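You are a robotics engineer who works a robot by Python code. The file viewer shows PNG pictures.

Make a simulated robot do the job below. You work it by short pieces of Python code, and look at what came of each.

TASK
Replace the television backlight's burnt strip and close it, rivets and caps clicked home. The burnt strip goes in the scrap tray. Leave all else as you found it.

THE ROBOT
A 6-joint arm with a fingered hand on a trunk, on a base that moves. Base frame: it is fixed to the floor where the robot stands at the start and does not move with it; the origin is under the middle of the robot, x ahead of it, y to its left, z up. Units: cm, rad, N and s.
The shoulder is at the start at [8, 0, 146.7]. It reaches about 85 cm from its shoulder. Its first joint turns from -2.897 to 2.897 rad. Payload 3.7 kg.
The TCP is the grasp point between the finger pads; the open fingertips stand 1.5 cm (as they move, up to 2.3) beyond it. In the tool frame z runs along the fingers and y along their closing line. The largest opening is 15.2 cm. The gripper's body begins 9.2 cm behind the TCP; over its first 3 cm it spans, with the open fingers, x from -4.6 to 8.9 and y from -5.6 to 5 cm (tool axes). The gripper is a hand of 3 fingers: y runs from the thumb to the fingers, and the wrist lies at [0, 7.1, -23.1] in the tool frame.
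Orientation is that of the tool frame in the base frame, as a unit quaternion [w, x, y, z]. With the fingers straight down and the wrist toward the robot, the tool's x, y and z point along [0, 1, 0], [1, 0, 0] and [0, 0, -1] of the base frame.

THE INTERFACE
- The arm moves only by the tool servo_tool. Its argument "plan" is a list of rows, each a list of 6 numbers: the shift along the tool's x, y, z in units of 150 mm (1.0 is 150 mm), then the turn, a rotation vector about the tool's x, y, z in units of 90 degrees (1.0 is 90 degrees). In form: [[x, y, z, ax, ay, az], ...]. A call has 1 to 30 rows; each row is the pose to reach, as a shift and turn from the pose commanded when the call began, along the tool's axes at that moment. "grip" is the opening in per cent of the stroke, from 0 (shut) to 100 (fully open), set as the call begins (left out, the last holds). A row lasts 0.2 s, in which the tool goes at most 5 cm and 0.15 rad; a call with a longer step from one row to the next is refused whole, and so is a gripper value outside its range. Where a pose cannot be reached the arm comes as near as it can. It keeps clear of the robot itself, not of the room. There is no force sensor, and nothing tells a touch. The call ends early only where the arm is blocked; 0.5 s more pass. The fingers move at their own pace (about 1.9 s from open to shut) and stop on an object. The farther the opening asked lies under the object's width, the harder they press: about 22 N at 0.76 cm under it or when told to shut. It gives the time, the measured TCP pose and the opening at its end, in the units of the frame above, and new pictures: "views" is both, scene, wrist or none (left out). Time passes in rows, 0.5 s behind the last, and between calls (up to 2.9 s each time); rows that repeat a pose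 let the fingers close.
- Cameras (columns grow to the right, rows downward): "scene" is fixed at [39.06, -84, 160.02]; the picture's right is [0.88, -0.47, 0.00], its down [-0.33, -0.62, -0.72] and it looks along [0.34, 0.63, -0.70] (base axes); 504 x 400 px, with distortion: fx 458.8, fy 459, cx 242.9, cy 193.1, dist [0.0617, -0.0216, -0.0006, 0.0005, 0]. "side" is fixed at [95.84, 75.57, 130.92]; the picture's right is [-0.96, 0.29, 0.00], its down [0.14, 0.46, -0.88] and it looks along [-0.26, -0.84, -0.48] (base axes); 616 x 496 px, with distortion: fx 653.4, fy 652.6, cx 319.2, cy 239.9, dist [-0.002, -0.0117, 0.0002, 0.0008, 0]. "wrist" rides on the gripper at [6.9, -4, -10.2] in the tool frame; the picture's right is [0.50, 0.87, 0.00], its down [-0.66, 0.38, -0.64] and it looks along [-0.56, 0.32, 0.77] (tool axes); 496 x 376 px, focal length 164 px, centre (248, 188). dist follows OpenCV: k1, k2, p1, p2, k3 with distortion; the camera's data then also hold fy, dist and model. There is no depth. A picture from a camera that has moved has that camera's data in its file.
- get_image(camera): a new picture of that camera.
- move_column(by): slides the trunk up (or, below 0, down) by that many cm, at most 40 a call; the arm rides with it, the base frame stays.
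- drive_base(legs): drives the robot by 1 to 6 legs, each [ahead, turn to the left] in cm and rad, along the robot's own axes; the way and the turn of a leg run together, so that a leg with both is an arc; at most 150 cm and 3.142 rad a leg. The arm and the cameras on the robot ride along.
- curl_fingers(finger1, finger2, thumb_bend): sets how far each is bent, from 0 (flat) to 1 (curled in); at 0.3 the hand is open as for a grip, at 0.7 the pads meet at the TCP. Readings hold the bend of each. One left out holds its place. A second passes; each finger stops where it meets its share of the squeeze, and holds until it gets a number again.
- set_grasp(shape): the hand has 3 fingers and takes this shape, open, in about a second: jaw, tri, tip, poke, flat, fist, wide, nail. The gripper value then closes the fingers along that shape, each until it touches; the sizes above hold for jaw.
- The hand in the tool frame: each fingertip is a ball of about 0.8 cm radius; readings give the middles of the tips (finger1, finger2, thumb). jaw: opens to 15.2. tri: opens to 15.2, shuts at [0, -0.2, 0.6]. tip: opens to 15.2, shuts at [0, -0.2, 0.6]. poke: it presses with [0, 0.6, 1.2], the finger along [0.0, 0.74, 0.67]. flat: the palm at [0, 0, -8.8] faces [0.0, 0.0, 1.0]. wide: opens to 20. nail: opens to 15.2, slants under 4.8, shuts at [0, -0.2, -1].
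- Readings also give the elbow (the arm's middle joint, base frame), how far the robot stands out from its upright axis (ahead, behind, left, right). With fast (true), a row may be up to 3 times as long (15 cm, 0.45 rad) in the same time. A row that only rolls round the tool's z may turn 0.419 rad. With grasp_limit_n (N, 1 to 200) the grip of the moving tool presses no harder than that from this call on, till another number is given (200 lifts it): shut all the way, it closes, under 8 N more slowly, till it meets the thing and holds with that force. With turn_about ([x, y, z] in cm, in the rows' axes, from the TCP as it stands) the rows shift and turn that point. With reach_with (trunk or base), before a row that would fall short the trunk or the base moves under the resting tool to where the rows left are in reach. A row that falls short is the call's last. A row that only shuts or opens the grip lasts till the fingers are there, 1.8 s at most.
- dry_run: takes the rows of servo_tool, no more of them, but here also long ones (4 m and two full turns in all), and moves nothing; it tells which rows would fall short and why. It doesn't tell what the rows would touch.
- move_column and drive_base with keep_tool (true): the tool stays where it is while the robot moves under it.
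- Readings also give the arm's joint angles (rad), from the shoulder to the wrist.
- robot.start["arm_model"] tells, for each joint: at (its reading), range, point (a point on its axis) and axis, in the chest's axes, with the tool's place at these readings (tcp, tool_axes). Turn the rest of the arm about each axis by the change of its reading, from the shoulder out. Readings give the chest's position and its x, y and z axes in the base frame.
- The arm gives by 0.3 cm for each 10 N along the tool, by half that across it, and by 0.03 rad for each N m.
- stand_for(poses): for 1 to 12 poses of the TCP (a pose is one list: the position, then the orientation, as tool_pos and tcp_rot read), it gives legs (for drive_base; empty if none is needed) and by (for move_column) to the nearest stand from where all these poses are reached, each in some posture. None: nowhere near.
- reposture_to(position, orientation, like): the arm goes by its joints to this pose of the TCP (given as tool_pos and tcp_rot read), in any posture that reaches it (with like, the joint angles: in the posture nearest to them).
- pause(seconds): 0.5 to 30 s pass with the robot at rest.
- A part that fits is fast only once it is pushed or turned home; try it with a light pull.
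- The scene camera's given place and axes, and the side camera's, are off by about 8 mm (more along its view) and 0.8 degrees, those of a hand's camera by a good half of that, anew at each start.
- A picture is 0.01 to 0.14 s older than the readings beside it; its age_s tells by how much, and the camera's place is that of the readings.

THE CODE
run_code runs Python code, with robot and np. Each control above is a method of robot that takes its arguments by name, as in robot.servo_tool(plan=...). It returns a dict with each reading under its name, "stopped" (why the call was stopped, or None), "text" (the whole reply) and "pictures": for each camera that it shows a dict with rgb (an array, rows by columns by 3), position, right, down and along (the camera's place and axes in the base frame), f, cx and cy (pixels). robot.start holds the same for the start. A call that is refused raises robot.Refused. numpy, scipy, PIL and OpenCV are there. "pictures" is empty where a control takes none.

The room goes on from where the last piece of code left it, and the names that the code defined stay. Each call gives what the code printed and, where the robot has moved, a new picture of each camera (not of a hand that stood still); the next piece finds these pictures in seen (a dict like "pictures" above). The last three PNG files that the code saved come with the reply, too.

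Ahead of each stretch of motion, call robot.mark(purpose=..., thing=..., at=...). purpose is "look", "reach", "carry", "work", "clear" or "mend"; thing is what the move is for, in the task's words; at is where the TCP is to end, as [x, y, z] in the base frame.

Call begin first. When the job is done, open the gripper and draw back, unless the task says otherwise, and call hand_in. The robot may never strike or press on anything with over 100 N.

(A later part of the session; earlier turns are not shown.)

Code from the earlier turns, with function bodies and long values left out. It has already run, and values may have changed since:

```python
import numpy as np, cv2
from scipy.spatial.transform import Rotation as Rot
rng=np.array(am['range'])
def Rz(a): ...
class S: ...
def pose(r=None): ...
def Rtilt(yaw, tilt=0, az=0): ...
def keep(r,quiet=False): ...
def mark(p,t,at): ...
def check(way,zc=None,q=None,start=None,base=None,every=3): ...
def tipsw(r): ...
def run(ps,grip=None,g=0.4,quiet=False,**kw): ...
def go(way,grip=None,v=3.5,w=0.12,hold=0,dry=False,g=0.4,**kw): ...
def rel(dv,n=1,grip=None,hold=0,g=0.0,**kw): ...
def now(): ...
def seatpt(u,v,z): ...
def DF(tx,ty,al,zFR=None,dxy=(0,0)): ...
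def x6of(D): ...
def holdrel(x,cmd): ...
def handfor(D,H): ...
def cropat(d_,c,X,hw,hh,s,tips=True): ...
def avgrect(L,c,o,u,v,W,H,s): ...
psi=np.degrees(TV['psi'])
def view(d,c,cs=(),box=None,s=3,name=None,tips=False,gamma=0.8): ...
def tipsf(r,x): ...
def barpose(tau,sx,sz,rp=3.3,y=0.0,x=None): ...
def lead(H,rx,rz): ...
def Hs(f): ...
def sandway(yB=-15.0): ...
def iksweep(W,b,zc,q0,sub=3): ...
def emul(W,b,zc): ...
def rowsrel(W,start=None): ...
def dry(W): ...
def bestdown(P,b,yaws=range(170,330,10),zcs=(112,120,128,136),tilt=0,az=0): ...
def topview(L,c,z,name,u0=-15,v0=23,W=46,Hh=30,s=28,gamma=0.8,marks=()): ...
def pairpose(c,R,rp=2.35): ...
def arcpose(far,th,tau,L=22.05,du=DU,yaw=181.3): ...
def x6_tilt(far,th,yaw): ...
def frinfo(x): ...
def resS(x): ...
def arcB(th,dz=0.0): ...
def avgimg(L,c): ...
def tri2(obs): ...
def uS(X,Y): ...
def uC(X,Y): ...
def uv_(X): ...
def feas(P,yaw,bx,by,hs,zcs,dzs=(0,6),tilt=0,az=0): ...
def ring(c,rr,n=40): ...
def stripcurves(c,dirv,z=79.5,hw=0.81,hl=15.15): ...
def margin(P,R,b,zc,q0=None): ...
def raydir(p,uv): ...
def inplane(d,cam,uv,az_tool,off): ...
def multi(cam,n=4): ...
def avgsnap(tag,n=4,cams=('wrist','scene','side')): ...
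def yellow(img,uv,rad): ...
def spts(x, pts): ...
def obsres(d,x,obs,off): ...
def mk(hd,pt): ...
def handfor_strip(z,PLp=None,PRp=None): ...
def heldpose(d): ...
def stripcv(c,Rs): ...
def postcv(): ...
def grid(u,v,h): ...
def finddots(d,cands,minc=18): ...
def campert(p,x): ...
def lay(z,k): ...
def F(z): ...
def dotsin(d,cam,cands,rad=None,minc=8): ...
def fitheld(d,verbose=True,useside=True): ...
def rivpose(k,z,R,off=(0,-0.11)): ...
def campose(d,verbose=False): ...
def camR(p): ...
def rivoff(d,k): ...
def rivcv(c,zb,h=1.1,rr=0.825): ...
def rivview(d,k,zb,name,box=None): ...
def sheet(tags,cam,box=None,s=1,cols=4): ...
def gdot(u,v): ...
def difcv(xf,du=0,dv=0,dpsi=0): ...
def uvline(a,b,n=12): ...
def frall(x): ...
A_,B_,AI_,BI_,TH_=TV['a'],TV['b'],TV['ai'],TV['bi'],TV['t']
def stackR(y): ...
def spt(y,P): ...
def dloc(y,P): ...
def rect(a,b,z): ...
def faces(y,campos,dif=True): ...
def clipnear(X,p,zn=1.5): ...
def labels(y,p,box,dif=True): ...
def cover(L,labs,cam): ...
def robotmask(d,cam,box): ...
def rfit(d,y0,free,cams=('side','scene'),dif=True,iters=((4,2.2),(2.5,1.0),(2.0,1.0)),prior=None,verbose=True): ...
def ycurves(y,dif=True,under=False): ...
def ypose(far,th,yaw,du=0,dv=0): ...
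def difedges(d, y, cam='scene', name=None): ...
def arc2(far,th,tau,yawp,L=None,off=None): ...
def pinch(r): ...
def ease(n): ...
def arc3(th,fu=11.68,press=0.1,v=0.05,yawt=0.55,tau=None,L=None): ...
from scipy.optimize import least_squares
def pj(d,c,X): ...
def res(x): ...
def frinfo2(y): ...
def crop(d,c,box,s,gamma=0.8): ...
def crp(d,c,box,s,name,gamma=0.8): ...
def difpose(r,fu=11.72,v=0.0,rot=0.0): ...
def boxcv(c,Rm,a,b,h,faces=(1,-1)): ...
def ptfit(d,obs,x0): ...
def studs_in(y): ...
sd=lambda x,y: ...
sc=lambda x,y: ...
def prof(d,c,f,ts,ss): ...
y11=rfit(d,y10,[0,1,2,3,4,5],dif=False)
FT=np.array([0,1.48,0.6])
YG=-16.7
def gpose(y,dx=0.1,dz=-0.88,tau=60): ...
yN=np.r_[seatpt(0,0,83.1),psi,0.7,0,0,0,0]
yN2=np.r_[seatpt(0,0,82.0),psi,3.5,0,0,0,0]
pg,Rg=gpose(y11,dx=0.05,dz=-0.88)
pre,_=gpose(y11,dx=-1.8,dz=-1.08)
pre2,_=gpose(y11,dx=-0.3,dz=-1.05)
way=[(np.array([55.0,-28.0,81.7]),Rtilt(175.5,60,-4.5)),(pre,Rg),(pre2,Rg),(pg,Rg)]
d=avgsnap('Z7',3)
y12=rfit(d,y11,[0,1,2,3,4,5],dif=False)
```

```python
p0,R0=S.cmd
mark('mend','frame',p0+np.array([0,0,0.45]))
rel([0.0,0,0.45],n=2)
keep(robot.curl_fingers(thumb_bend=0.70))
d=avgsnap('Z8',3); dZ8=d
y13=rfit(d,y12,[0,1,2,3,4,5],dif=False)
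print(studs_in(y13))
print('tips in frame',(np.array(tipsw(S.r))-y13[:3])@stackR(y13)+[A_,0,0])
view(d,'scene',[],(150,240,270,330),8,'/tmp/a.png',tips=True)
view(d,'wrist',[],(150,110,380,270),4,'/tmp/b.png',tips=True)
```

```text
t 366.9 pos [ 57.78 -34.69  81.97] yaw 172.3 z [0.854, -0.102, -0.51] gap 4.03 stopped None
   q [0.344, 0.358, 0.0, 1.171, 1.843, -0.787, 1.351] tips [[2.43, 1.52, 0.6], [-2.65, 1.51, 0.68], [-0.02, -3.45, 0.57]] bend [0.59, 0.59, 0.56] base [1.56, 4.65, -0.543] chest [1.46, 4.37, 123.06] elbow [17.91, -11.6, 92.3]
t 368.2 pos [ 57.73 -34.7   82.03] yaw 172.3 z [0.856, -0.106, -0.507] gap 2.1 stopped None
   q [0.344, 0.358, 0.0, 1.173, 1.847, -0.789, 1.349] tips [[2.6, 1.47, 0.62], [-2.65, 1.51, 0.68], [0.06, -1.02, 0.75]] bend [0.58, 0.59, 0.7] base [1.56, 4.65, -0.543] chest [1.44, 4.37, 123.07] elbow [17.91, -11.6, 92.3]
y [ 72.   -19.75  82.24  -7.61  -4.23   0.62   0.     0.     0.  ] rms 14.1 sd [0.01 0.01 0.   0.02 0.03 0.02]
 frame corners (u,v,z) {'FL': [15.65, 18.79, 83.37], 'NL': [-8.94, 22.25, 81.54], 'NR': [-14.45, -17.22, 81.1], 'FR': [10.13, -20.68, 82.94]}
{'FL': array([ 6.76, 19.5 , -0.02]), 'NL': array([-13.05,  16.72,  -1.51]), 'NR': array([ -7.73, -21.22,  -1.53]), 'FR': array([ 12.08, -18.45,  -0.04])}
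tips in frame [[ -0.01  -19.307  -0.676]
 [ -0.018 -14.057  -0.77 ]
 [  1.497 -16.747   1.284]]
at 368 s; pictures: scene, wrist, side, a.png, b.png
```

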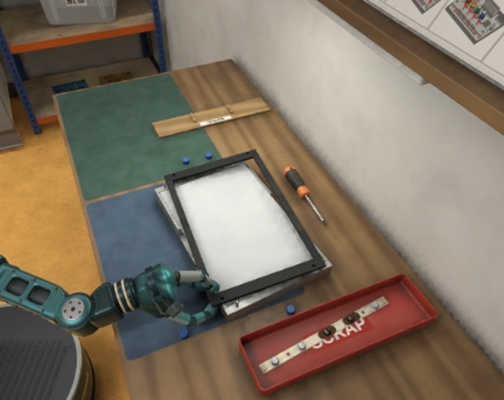

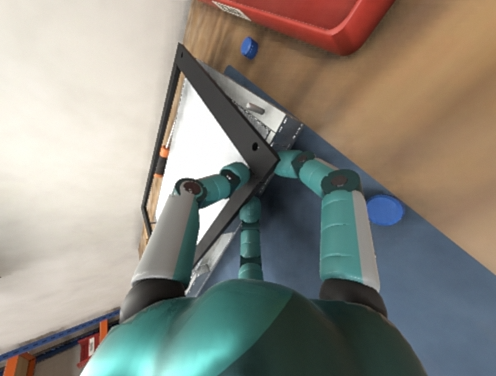

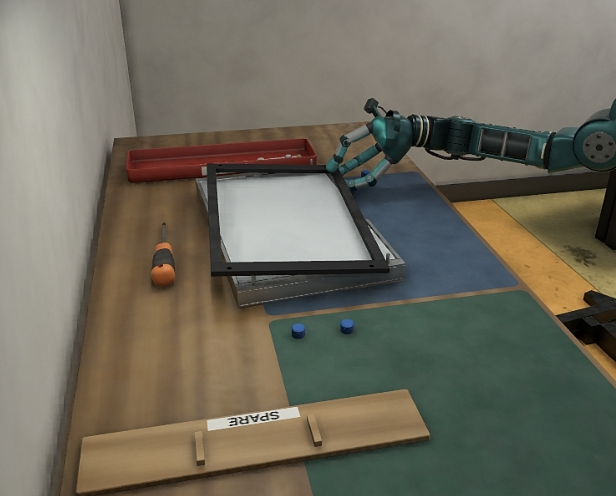

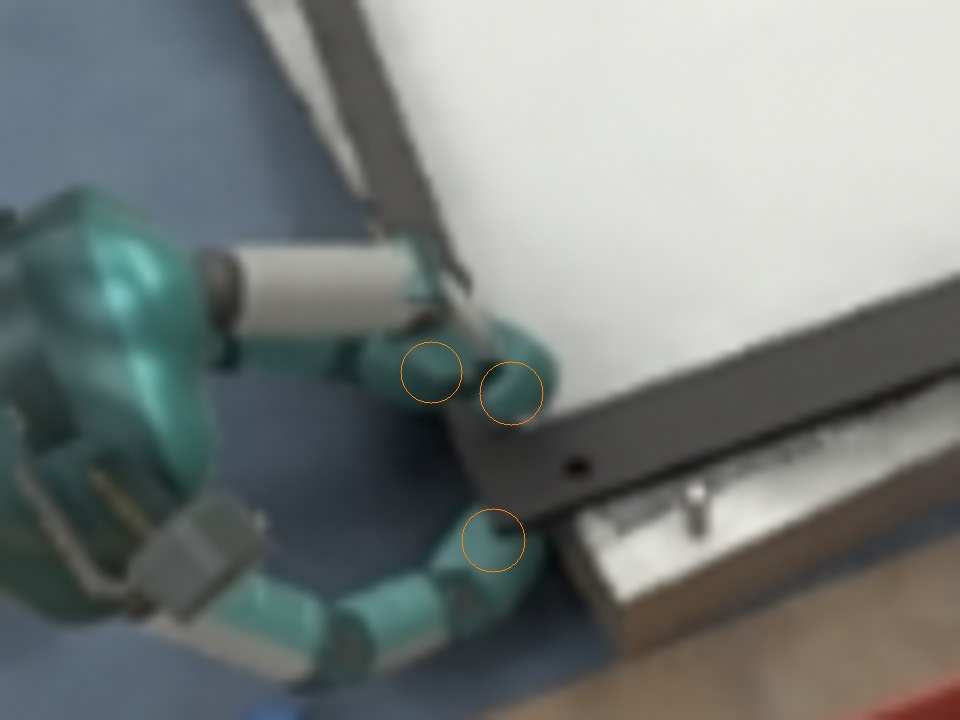

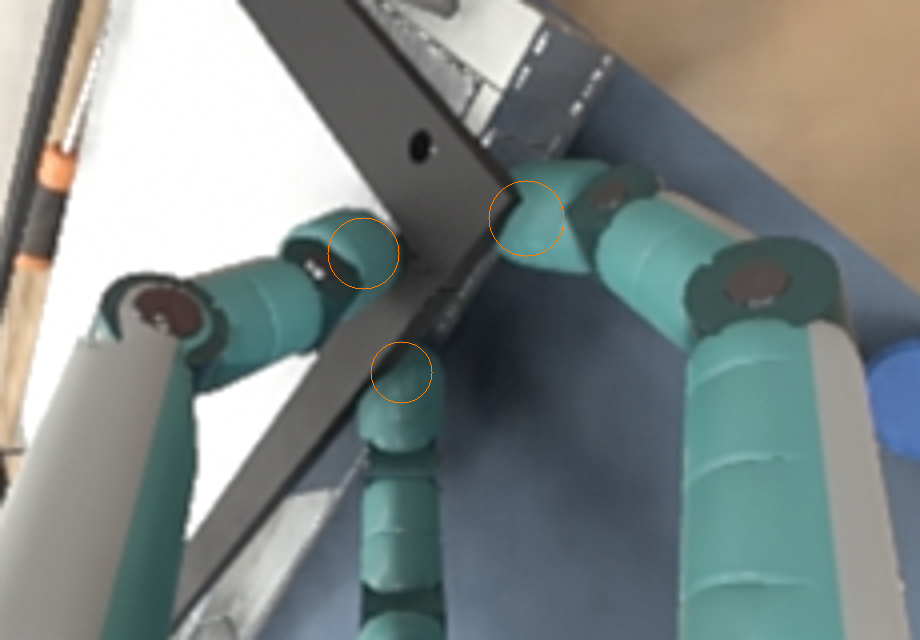

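```python
def yT(y): return np.array(y[:3]),stackR(y)
def relhand(y,hand): 
    c,Rf=yT(y); return Rf.T@(hand[0]-c),Rf.T@hand[1]
def handat(y,H):
    c,Rf=yT(y); return c+Rf@H[0],Rf@H[1]
def ysolve(fl,fr,zg,y0,zfl=82.97,zfr=82.97):
    # frame pose with FL stud at frame point fl (x only) and FR stud at fr, grip edge height zg
    def res(x):
        y=np.r_[x,0,0,0]
        a=np.array(uv_(spt(y,[[fr[0],fr[1],0]])[0])); Rm=stackR(y)
        q=(np.array(seatpt(9.97,19.16,zfl))-y[:3])@Rm
        g=spt(y,[[-A_,YG,0]])[0]
        return np.r_[a-[9.97,-19.16,zfr],q[0]-fl,q[2],g[2]-zg]
    s=least_squares(res,y0[:6]); return np.r_[s.x,0,0,0]
H=relhand(y13,S.cmd)
print('edge z now',spt(y13,[[-A_,YG,0]])[0])
ys=[ysolve(6.76,(12.08,-18.45),81.7,y13),ysolve(6.76,(12.05,-18.45),82.5,y13),ysolve(6.76,(11.85,-18.5),83.2,y13),ysolve(6.76,(11.3,-18.7),83.45,y13),ysolve(6.76,(10.6,-18.95),83.5,y13),ysolve(6.76,(10.15,-19.1),83.5,y13),ysolve(6.76,(9.97,-19.16),83.5,y13)]
ps=[handat(y,H) for y in ys]
for y,p in zip(ys,ps): print(y[:6],p[0],studs_in(y)['FL'],studs_in(y)['NR'],studs_in(y)['NL'])
check(ps,every=3)
mark('mend','frame',ps[-1][0])
run(ps,g=0.3)
d=avgsnap('Z9',3); dZ9=d
crp(d,'side',(185,110,430,320),4,'/tmp/a.png',0.7)
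crp(d,'scene',(140,140,350,330),5,'/tmp/b.png',0.8)
```

```text
edge z now [ 57.498 -34.663  81.138]
[ 71.986 -19.751  82.473  -7.599  -2.998   0.421] [ 57.92  -34.754  82.718] [ 6.76 19.5   0.  ] [ -7.69 -21.22  -1.05] [-13.01  16.73  -1.05]
[ 71.989 -19.763  82.786  -7.544  -1.11    0.155] [ 57.951 -34.776  83.502] [ 6.76 19.5   0.  ] [ -7.7  -21.2   -0.39] [-12.99  16.75  -0.39]
[ 72.088 -19.789  83.06   -7.242   0.548  -0.073] [ 58.156 -34.876  84.187] [ 6.76 19.48  0.  ] [ -7.91 -21.15   0.19] [-13.    16.83   0.19]
[ 72.372 -19.79   83.155  -6.414   1.17   -0.14 ] [ 58.673 -35.077  84.431] [ 6.76 19.35  0.  ] [ -8.5  -21.06   0.41] [-13.04  16.99   0.41]
[ 72.729 -19.778  83.172  -5.361   1.331  -0.134] [ 59.317 -35.314  84.48 ] [ 6.76 19.18  0.  ] [ -9.25 -20.95   0.47] [-13.09  17.18   0.47]
[ 72.957 -19.77   83.17   -4.685   1.357  -0.121] [ 59.729 -35.464  84.479] [ 6.76 19.07  0.  ] [ -9.72 -20.86   0.47] [-13.11  17.31   0.47]
[ 73.047 -19.765  83.169  -4.415   1.367  -0.115] [ 59.894 -35.521  84.479] [ 6.76 19.03  0.  ] [ -9.91 -20.83   0.48] [-13.12  17.35   0.48]
0 [ 57.929 -34.761  82.959] 172 [ 0.337  0.364  1.217  1.761 -0.761  1.444] err 0.00 elbow [ 18.119 -11.647  92.431]
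2 [ 59.894 -35.521  84.479] 176 [ 0.326  0.461  1.174  1.61  -0.796  1.587] err 0.00 elbow [ 20.116 -13.748  94.067]
t 370.1 pos [ 60.03 -35.41  84.58] yaw 175.5 z [0.811, -0.062, -0.582] gap 2.1 stopped None
   q [0.323, 0.449, 0.0, 1.196, 1.606, -0.789, 1.599] tips [[2.63, 1.47, 0.64], [-2.46, 1.38, 0.65], [0.02, -0.84, 0.64]] bend [0.58, 0.59, 0.69] base [1.56, 4.65, -0.543] chest [1.67, 4.24, 122.97] elbow [20.49, -13.48, 93.72]
at 370 s; pictures: scene, wrist, side, a.png, b.png
```

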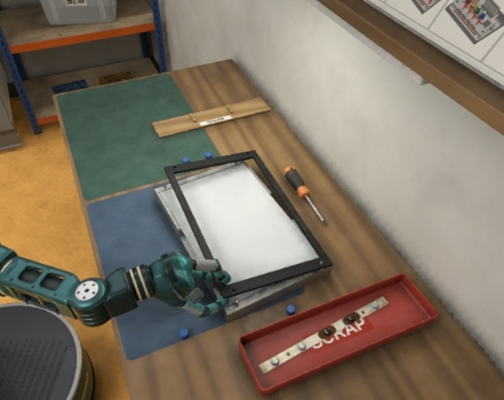

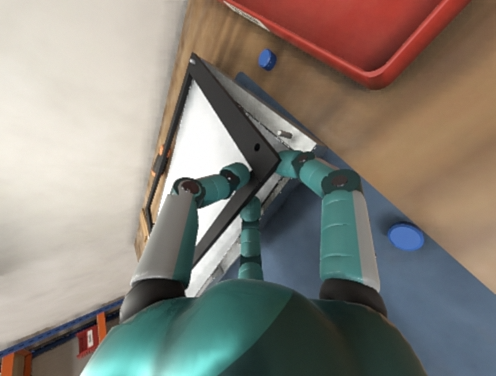

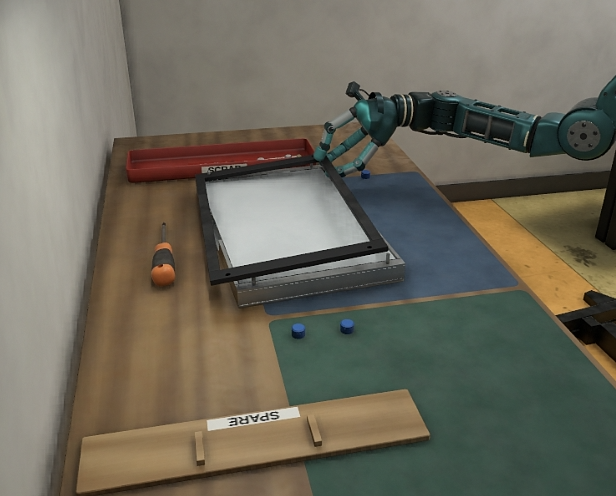

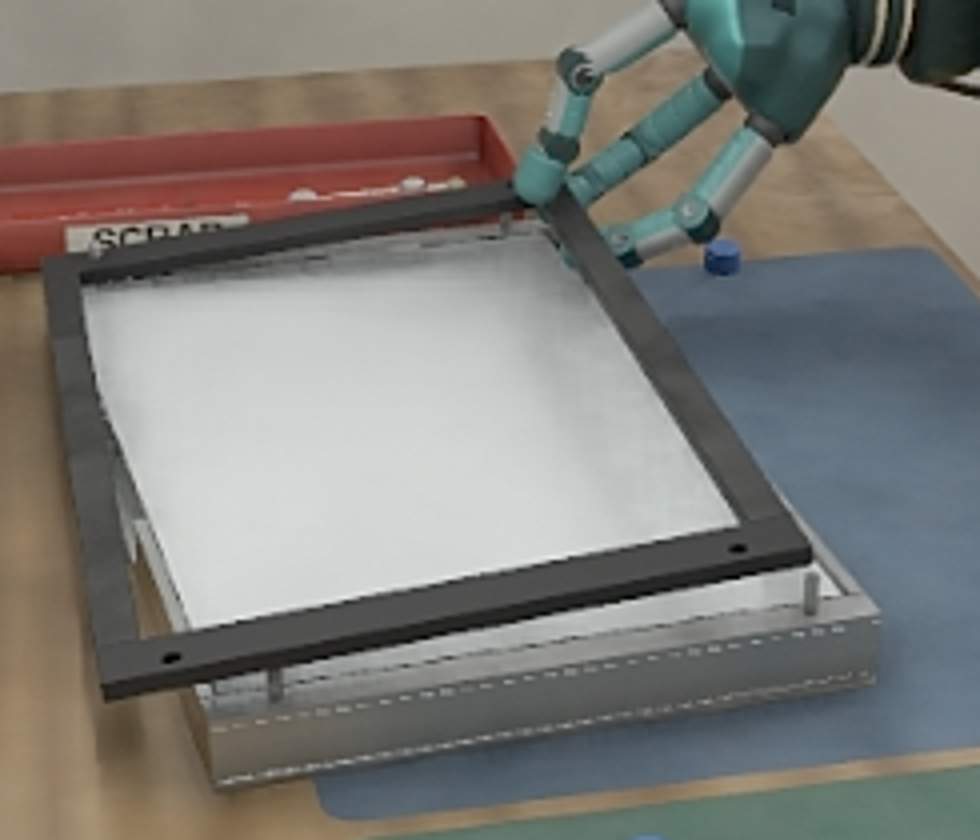

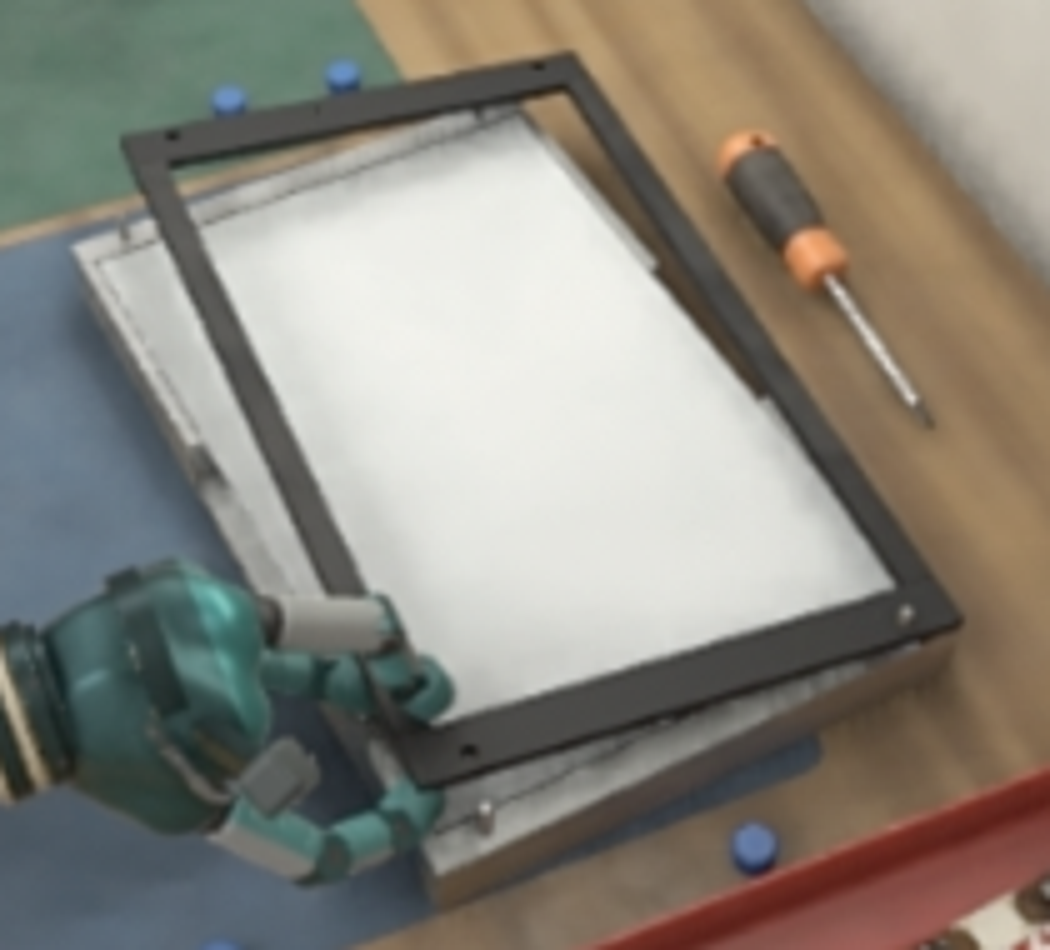

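```python
sd=lambda x,y:(185+x/4,110+y/4); sc=lambda x,y:(140+x/5,140+y/5)
obs=[('side',[9.97,19.16,TH_],sd(172,657)),('side',[-9.97,19.16,TH_],sd(738,548)),
('scene',[9.97,19.16,TH_],sc(538,67)),('scene',[-9.97,19.16,TH_],sc(173,135)),('scene',[9.97,-19.16,TH_],sc(905,620)),('scene',[-9.97,-19.16,TH_],sc(469,750))]
y14=ptfit(d,obs,np.r_[73,-20,83,-4,5,2.])
y14=rfit(d,y14,[0,1,2,3,4,5],dif=False)
print(studs_in(y14))
print('tips in frame',(np.array(tipsw(S.r))-y14[:3])@stackR(y14)+[A_,0,0])
view(d,'wrist',ycurves(y14,dif=False),(130,40,380,290),4,'/tmp/b.png',tips=True)
```

```text
[ 73.17  -19.706  83.144  -4.643   5.695   1.678] [-0.   0.1 -0.1 -0.1  0.  -0.   0.1  0.1 -0.2 -0.2 -0.   0.1]
y [ 73.16 -19.73  83.04  -4.47   5.54   1.75   0.     0.     0.  ] rms 14.6 sd [0.01 0.01 0.   0.03 0.03 0.02]
 frame corners (u,v,z) {'FL': [15.85, 19.6, 82.45], 'NL': [-8.84, 21.7, 84.85], 'NR': [-12.34, -17.99, 83.64], 'FR': [12.36, -20.09, 81.23]}
{'FL': array([ 6.6 , 19.  ,  0.01]), 'NL': array([-13.36,  17.3 ,   1.88]), 'NR': array([ -9.98, -20.9 ,   0.4 ]), 'FR': array([  9.98, -19.2 ,  -1.47])}
tips in frame [[  0.307 -19.315  -0.622]
 [  0.355 -14.225  -0.698]
 [  1.461 -16.646   1.3  ]]
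at 370 s; pictures: b.png
```

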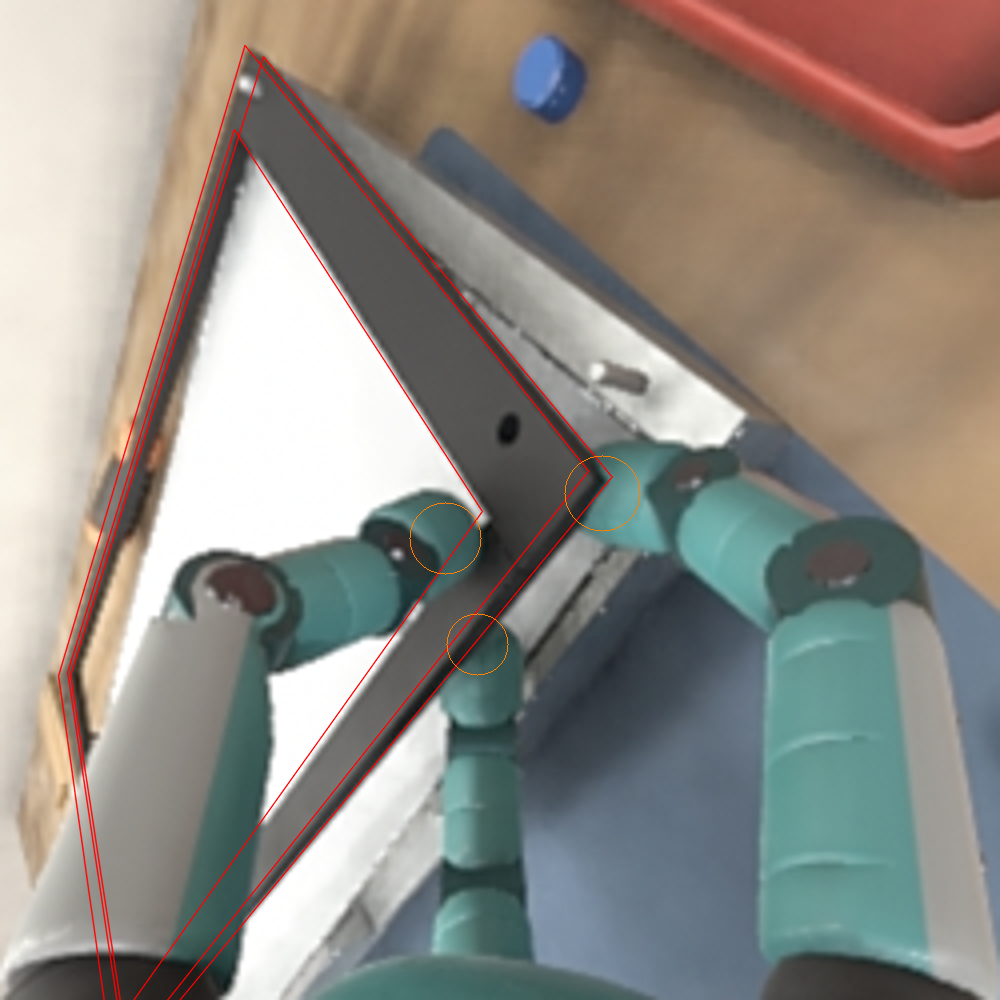

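```python
C=np.array(seatpt(9.97,-19.16,0)); p0,R0=S.cmd
ps=[]
for s in ease(7):
    Rr=Rz(np.radians(5.1*s)); p=C+Rr@(p0-C); ps.append((p,Rr@R0))
print(ps[-1][0])
mark('mend','frame',ps[-1][0])
run(ps,g=0.3)
d=avgsnap('Z10',3); dZ10=d
crp(d,'side',(185,110,430,320),4,'/tmp/a.png',0.7)
crp(d,'scene',(140,140,350,330),5,'/tmp/b.png',0.8)
```

```text
[ 59.651 -37.422  84.51 ]
t 372.0 pos [ 59.79 -37.29  84.37] yaw 181.2 z [0.812, 0.008, -0.584] gap 2.16 stopped None
   q [0.382, 0.555, 0.0, 1.012, 1.665, -0.941, 1.506] tips [[2.71, 1.61, 0.7], [-2.57, 1.51, 0.72], [0.03, -1.0, 0.77]] bend [0.58, 0.59, 0.7] base [1.56, 4.65, -0.543] chest [1.65, 4.24, 122.97] elbow [21.16, -16.68, 96.06]
at 372 s; pictures: scene, wrist, side, a.png, b.png
```

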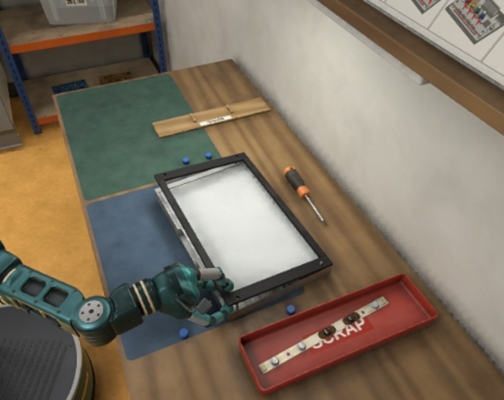

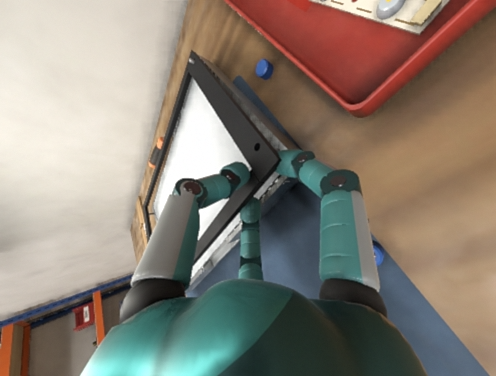

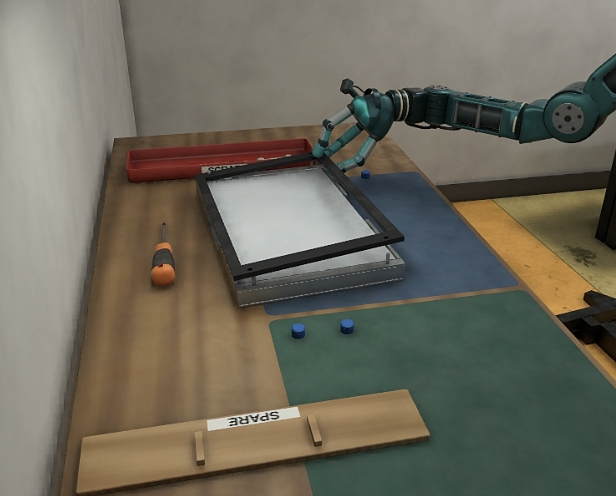

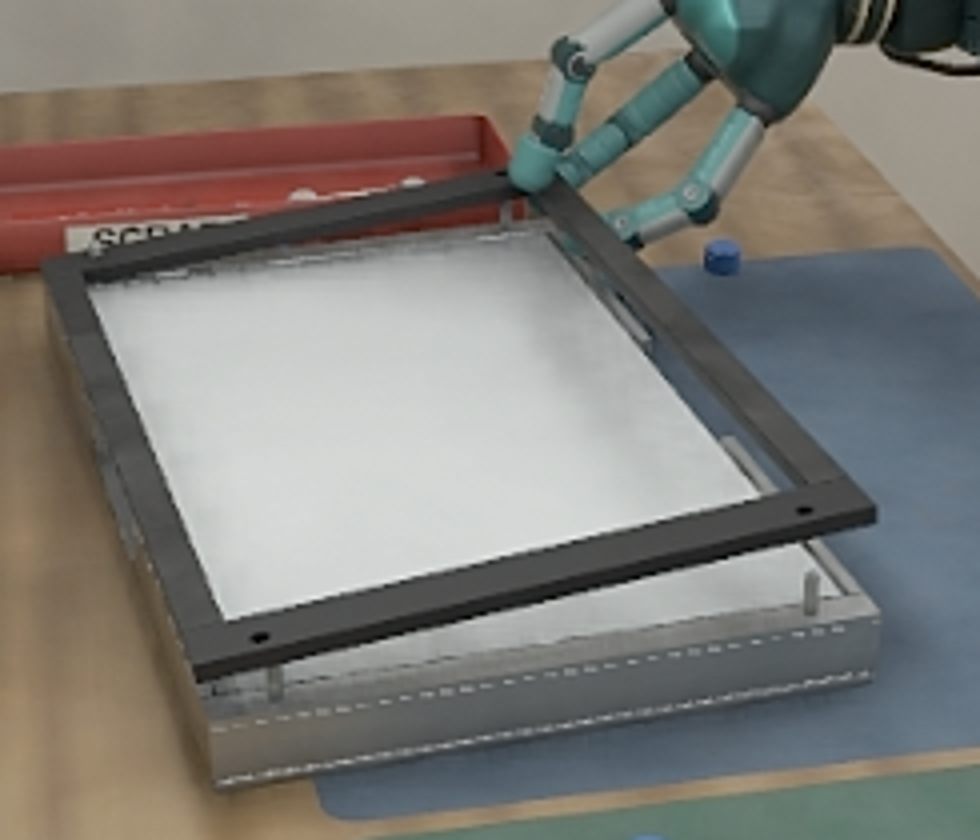

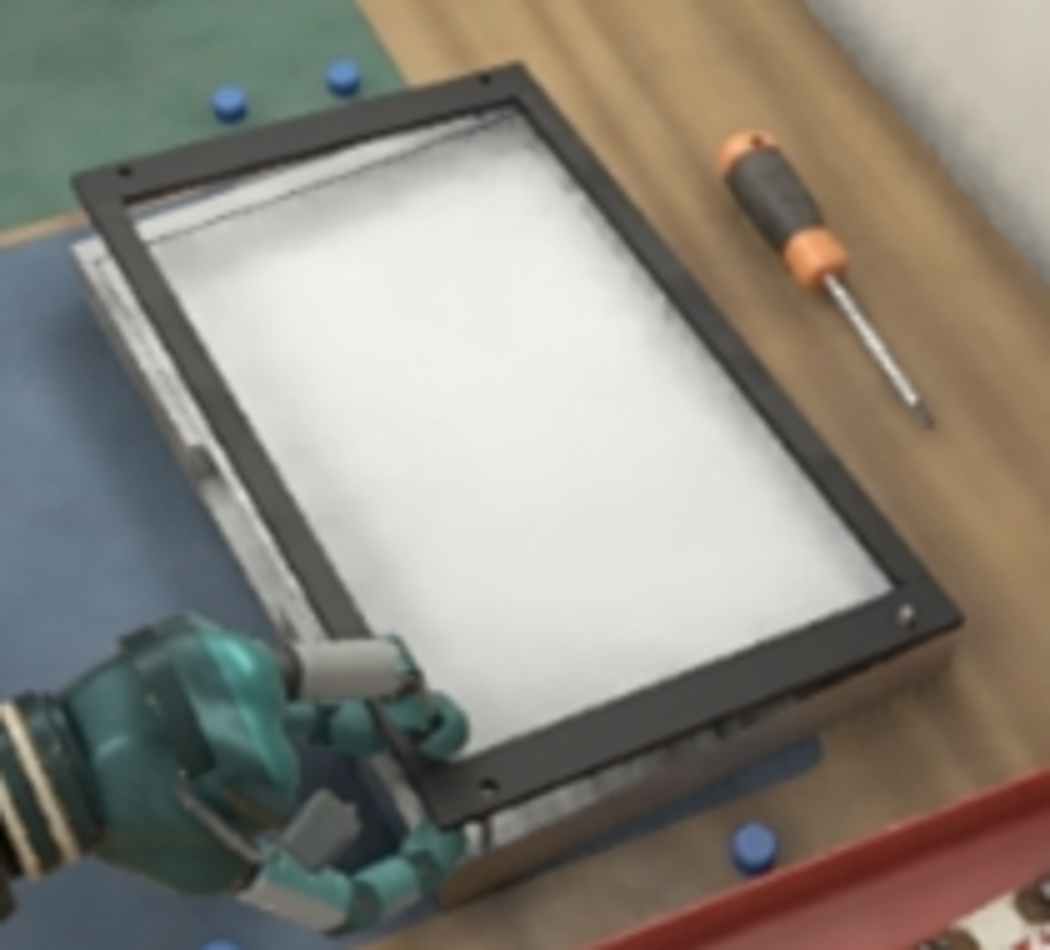

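```python
obs=[('side',[9.97,19.16,TH_],sd(260,637)),('side',[-9.97,19.16,TH_],sd(804,510)),
('scene',[9.97,19.16,TH_],sc(486,78)),('scene',[-9.97,19.16,TH_],sc(125,171)),('scene',[9.97,-19.16,TH_],sc(905,620)),('scene',[-9.97,-19.16,TH_],sc(488,787))]
y15=ptfit(d,obs,np.r_[72,-20.5,83,0,5,2.])
y15=rfit(d,y15,[0,1,2,3,4,5],dif=False)
print(studs_in(y15))
print('tips in frame',(np.array(tipsw(S.r))-y15[:3])@stackR(y15)+[A_,0,0], [np.round(uv_(t),2) for t in tipsw(S.r)])
```

```text
[ 71.644 -20.486  83.191   0.048   5.293   2.345] [ 0.1 -0.1  0.1  0.1  0.   0.   0.  -0.1  0.1  0.1  0.  -0.1]
y [ 71.65 -20.58  83.12   0.15   5.26   2.25   0.     0.     0.  ] rms 15.1 sd [0.01 0.01 0.01 0.02 0.03 0.02]
 frame corners (u,v,z) {'FL': [12.8, 19.82, 82.76], 'NL': [-11.99, 19.93, 85.04], 'NR': [-12.31, -19.9, 83.48], 'FR': [12.48, -20.01, 81.2]}
{'FL': array([ 9.61, 19.26,  0.02]), 'NL': array([-10.41,  19.17,   1.84]), 'NR': array([-10.11, -19.18,   0.32]), 'FR': array([  9.92, -19.09,  -1.5 ])}
tips in frame [[  0.292 -19.448  -0.807]
 [  0.307 -14.169  -0.971]
 [  1.648 -16.656   1.283]] [array([-12.09, -19.39,  82.67]), array([-12.05, -14.11,  82.71]), array([-10.53, -16.69,  84.73])]
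at 372 s; pictures: none, as the robot has not moved
```

```python
p0,R0=S.cmd
ps=[]
for s in (0.4,0.8,1.0):
    Rr=Rz(np.radians(0.7*s)); p=C+Rr@(p0-C); ps.append((p,Rz(np.radians(0.5*s))@Rr@R0))
run(ps,g=0.3)
d=avgsnap('Z11',3); dZ11=d
y16=rfit(d,np.r_[seatpt(0,0,82.4),psi,5.3,0,0,0,0],[0,1,2,3,4,5],dif=False)
print(studs_in(y16))
crp(d,'side',(185,110,430,320),4,'/tmp/a.png',0.7)
```

```text
t 373.1 pos [ 59.7  -37.57  84.52] yaw 182.6 z [0.811, 0.023, -0.585] gap 1.93 stopped None
   q [0.391, 0.581, 0.0, 0.965, 1.679, -0.976, 1.48] tips [[2.44, 1.44, 0.65], [-2.51, 1.39, 0.61], [-0.01, -0.93, 0.45]] bend [0.59, 0.59, 0.68] base [1.56, 4.65, -0.543] chest [1.67, 4.24, 122.97] elbow [21.41, -17.1, 96.35]
y [ 71.45 -20.68  82.48   0.54   5.77   0.05   0.     0.     0.  ] rms 14.1 sd [0.01 0.01 0.01 0.02 0.03 0.02]
 frame corners (u,v,z) {'FL': [12.37, 19.83, 81.25], 'NL': [-12.4, 19.77, 83.75], 'NR': [-12.3, -20.09, 83.72], 'FR': [12.47, -20.03, 81.21]}
{'FL': array([10.03, 19.27, -1.47]), 'NL': array([-10.01,  19.32,   0.53]), 'NR': array([-10.1 , -19.  ,   0.51]), 'FR': array([  9.94, -19.05,  -1.5 ])}
at 373 s; pictures: scene, wrist, side, a.png
```

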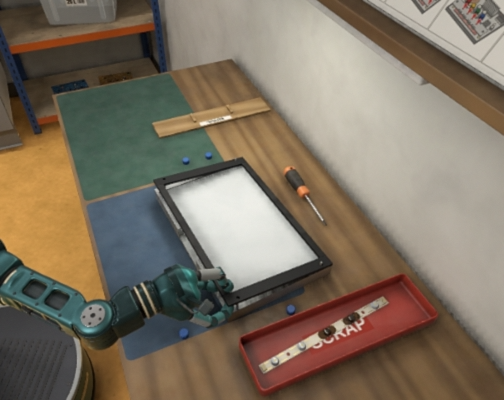

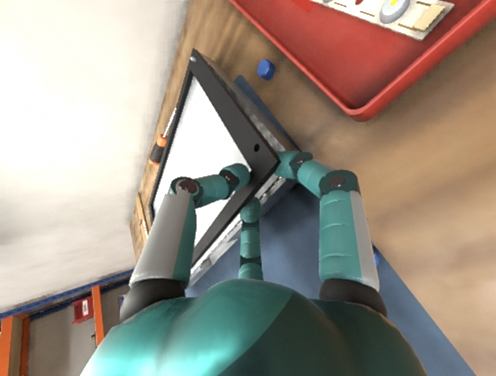

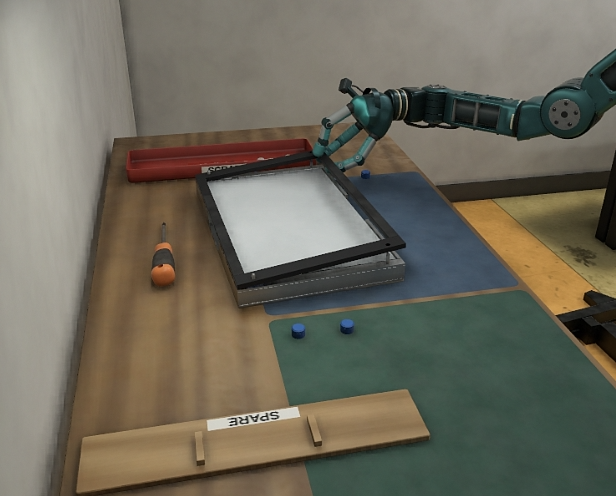

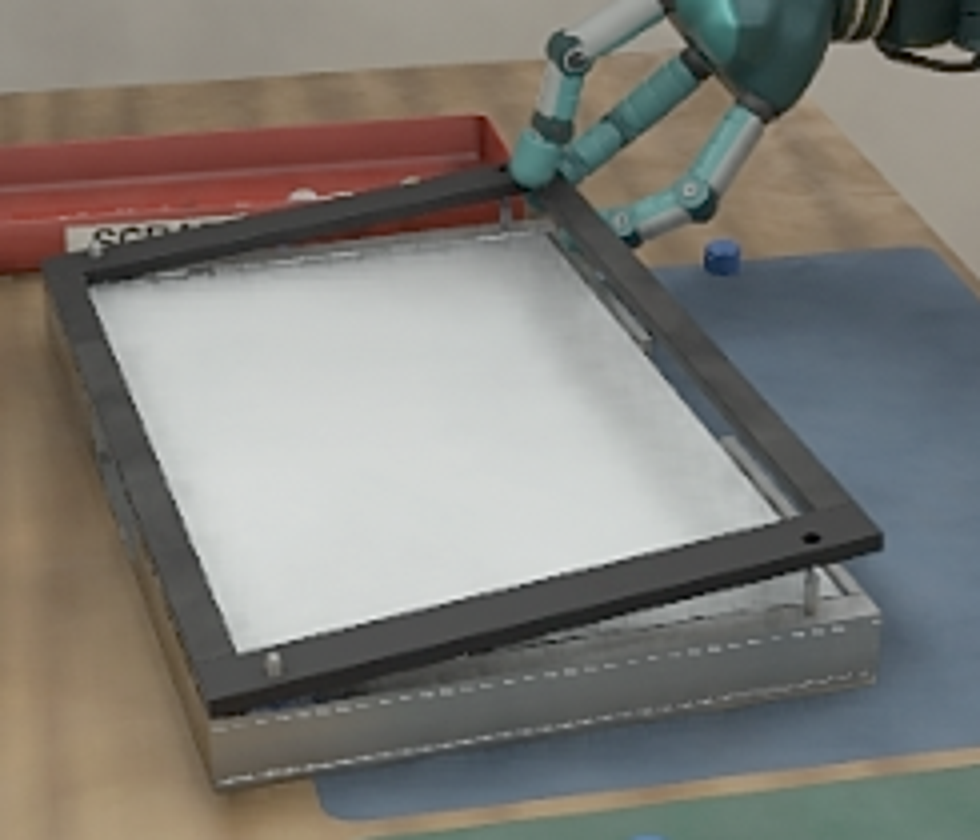

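```python
p0,R0=S.cmd; print(p0,[np.round(uv_(t),2) for t in tipsw(S.r)])
P,R=pose()
Rt=Rtilt(180+0.9,56,0.9)
F0=p0+R0@FT
ps=[]
from scipy.spatial.transform import Slerp
sl=Slerp([0,1],Rot.from_matrix([R0,Rt]))
for s,dv in ((0.4,[-0.04,0.10,-0.1]),(0.8,[-0.08,0.16,-0.35]),(1.0,[-0.08,0.16,-0.6]),(1.0,[-0.08,0.16,-0.78])):
    Rr=sl(s).as_matrix(); ps.append((F0+np.array(dv)-Rr@FT,Rr))
mark('carry','frame',ps[-1][0])
run(ps,g=0.3)
d=avgsnap('Z12',3); dZ12=d
y17=rfit(d,np.r_[seatpt(0,0,82.1),psi,4.0,0,0,0,0],[0,1,2,3,4,5],dif=False)
print(studs_in(y17),[np.round(uv_(t),2) for t in tipsw(S.r)])
crp(d,'side',(330,220,430,290),9,'/tmp/a.png',0.7)
crp(d,'wrist',(190,100,330,220),7,'/tmp/b.png',0.7)
```

```text
[ 59.677 -37.625  84.483] [array([-12.07, -19.41,  82.99]), array([-12.21, -14.46,  83.02]), array([-10.92, -16.91,  85.01])]
t 374.2 pos [ 59.59 -37.25  83.63] yaw 180.9 z [0.829, 0.008, -0.56] gap 2.03 stopped None
   q [0.389, 0.56, 0.0, 0.946, 1.742, -0.96, 1.419] tips [[2.54, 1.55, 0.53], [-2.66, 1.41, 0.67], [-0.06, -0.87, 0.62]] bend [0.59, 0.59, 0.7] base [1.56, 4.65, -0.543] chest [1.66, 4.23, 122.97] elbow [21.01, -16.9, 96.27]
y [ 71.47 -20.6   82.08   0.37   3.86   0.08   0.     0.     0.  ] rms 15.2 sd [0.   0.01 0.   0.02 0.03 0.01]
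 frame corners (u,v,z) {'FL': [12.49, 19.87, 81.27], 'NL': [-12.35, 19.87, 82.94], 'NR': [-12.37, -19.98, 82.89], 'FR': [12.47, -19.99, 81.21]}
{'FL': array([ 9.93, 19.22, -1.53]), 'NL': array([-10.06,  19.22,  -0.19]), 'NR': array([-10.04, -19.1 ,  -0.24]), 'FR': array([  9.94, -19.1 ,  -1.58])} [array([-12.35, -19.17,  82.06]), array([-12.18, -13.97,  82.08]), array([-10.93, -16.56,  84.  ])]
at 374 s; pictures: scene, wrist, side, a.png, b.png
```

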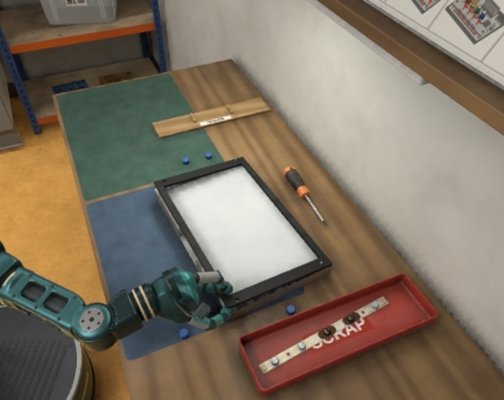

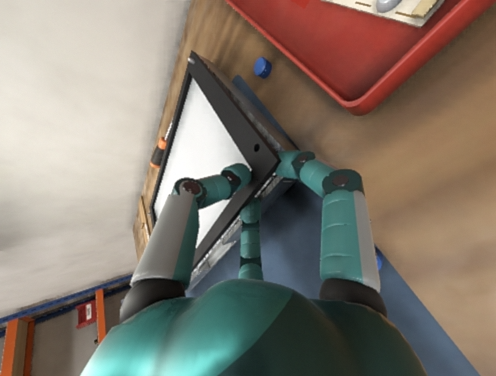

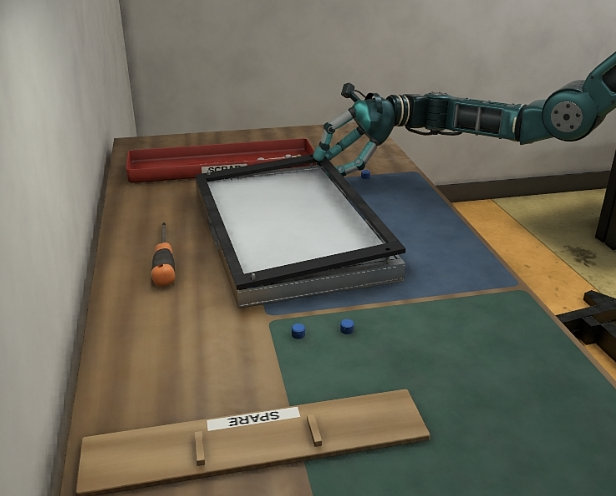

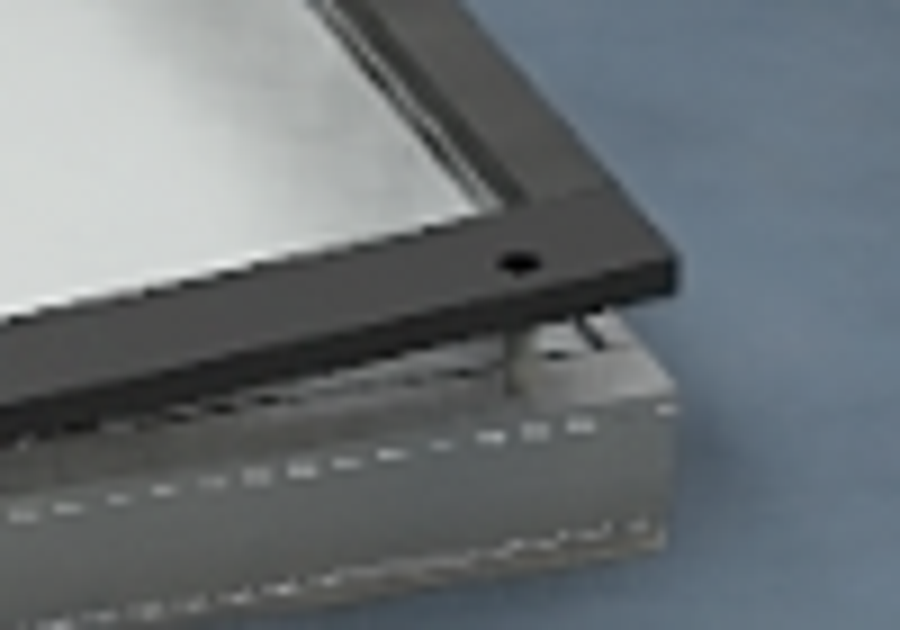

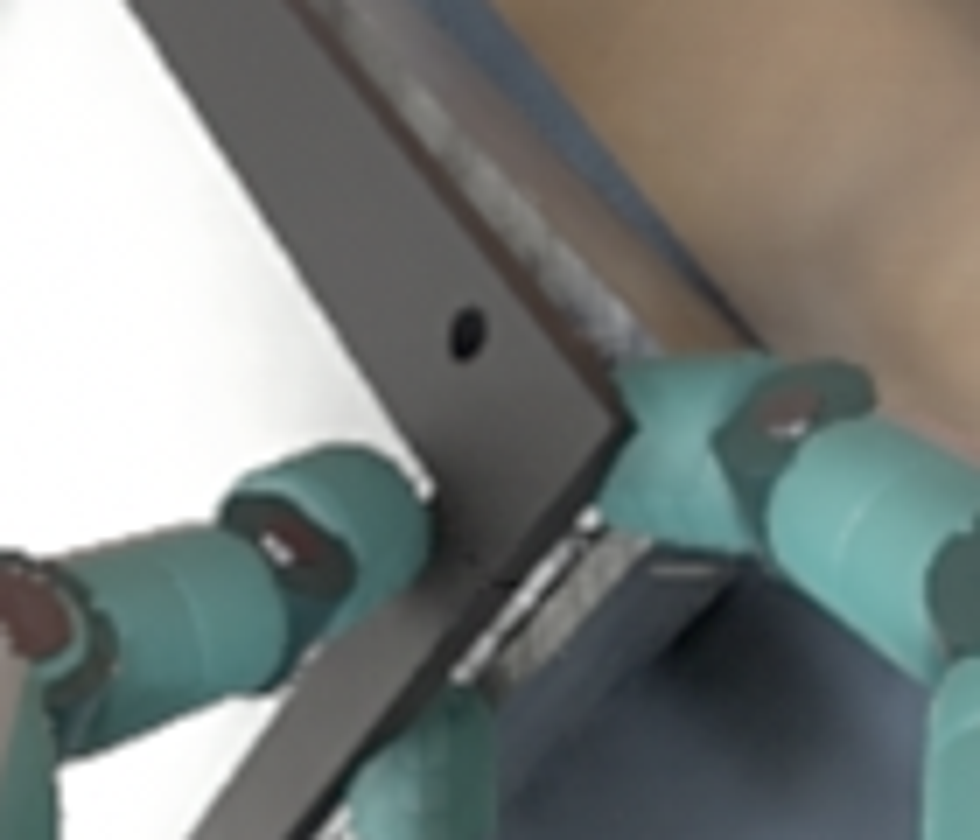

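```python
p0,R0=S.cmd
mark('clear','frame',p0+np.array([-2.8,0,0.3]))
keep(robot.curl_fingers(thumb_bend=0.58))
ps=[(p0+np.array(dv),R0) for dv in ([-0.25,0,0],[-0.55,0,-0.03],[-0.85,0,-0.22],[-1.1,0,-0.5],[-1.6,0,-0.55],[-2.4,0,-0.2],[-2.8,0,0.3])]
run(ps,g=0.4)
d=avgsnap('Z13',4); dZ13=d
y18=rfit(d,np.r_[seatpt(0,0,81.3),psi,0.0,0,0,0,0],[0,1,2,3,4,5],dif=False)
print(studs_in(y18))
crp(d,'side',(185,130,430,320),4,'/tmp/a.png',0.7)
crp(d,'scene',(140,140,350,330),5,'/tmp/b.png',0.8)
```

```text
t 375.5 pos [ 59.6  -37.28  83.6 ] yaw 180.9 z [0.829, 0.008, -0.56] gap 4.08 stopped None
   q [0.389, 0.562, 0.0, 0.944, 1.742, -0.96, 1.417] tips [[2.71, 1.62, 0.46], [-2.5, 1.55, 0.62], [0.02, -3.36, 0.62]] bend [0.58, 0.59, 0.57] base [1.56, 4.65, -0.543] chest [1.67, 4.23, 122.97] elbow [21.01, -16.9, 96.27]
t 377.4 pos [ 56.78 -37.41  83.93] yaw 180.8 z [0.828, 0.009, -0.561] gap 3.84 stopped None
   q [0.44, 0.49, 0.0, 1.082, 1.691, -1.0, 1.504] tips [[2.5, 1.33, 0.51], [-2.46, 1.39, 0.56], [0.02, -3.36, 0.62]] bend [0.59, 0.59, 0.57] base [1.56, 4.65, -0.543] chest [1.66, 4.23, 122.97] elbow [19.28, -15.88, 94.52]
y [ 71.41 -20.62  81.24   0.32  -0.02  -0.07   0.     0.     0.  ] rms 12.5 sd [0.   0.01 0.   0.02 0.02 0.01]
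 frame corners (u,v,z) {'FL': [12.48, 19.84, 81.22], 'NL': [-12.42, 19.87, 81.21], 'NR': [-12.47, -19.99, 81.26], 'FR': [12.43, -20.02, 81.27]}
{'FL': array([ 9.94, 19.25, -1.75]), 'NL': array([-10.  ,  19.22,  -1.76]), 'NR': array([ -9.95, -19.1 ,  -1.71]), 'FR': array([  9.99, -19.07,  -1.7 ])}
at 377 s; pictures: scene, wrist, side, a.png, b.png
```

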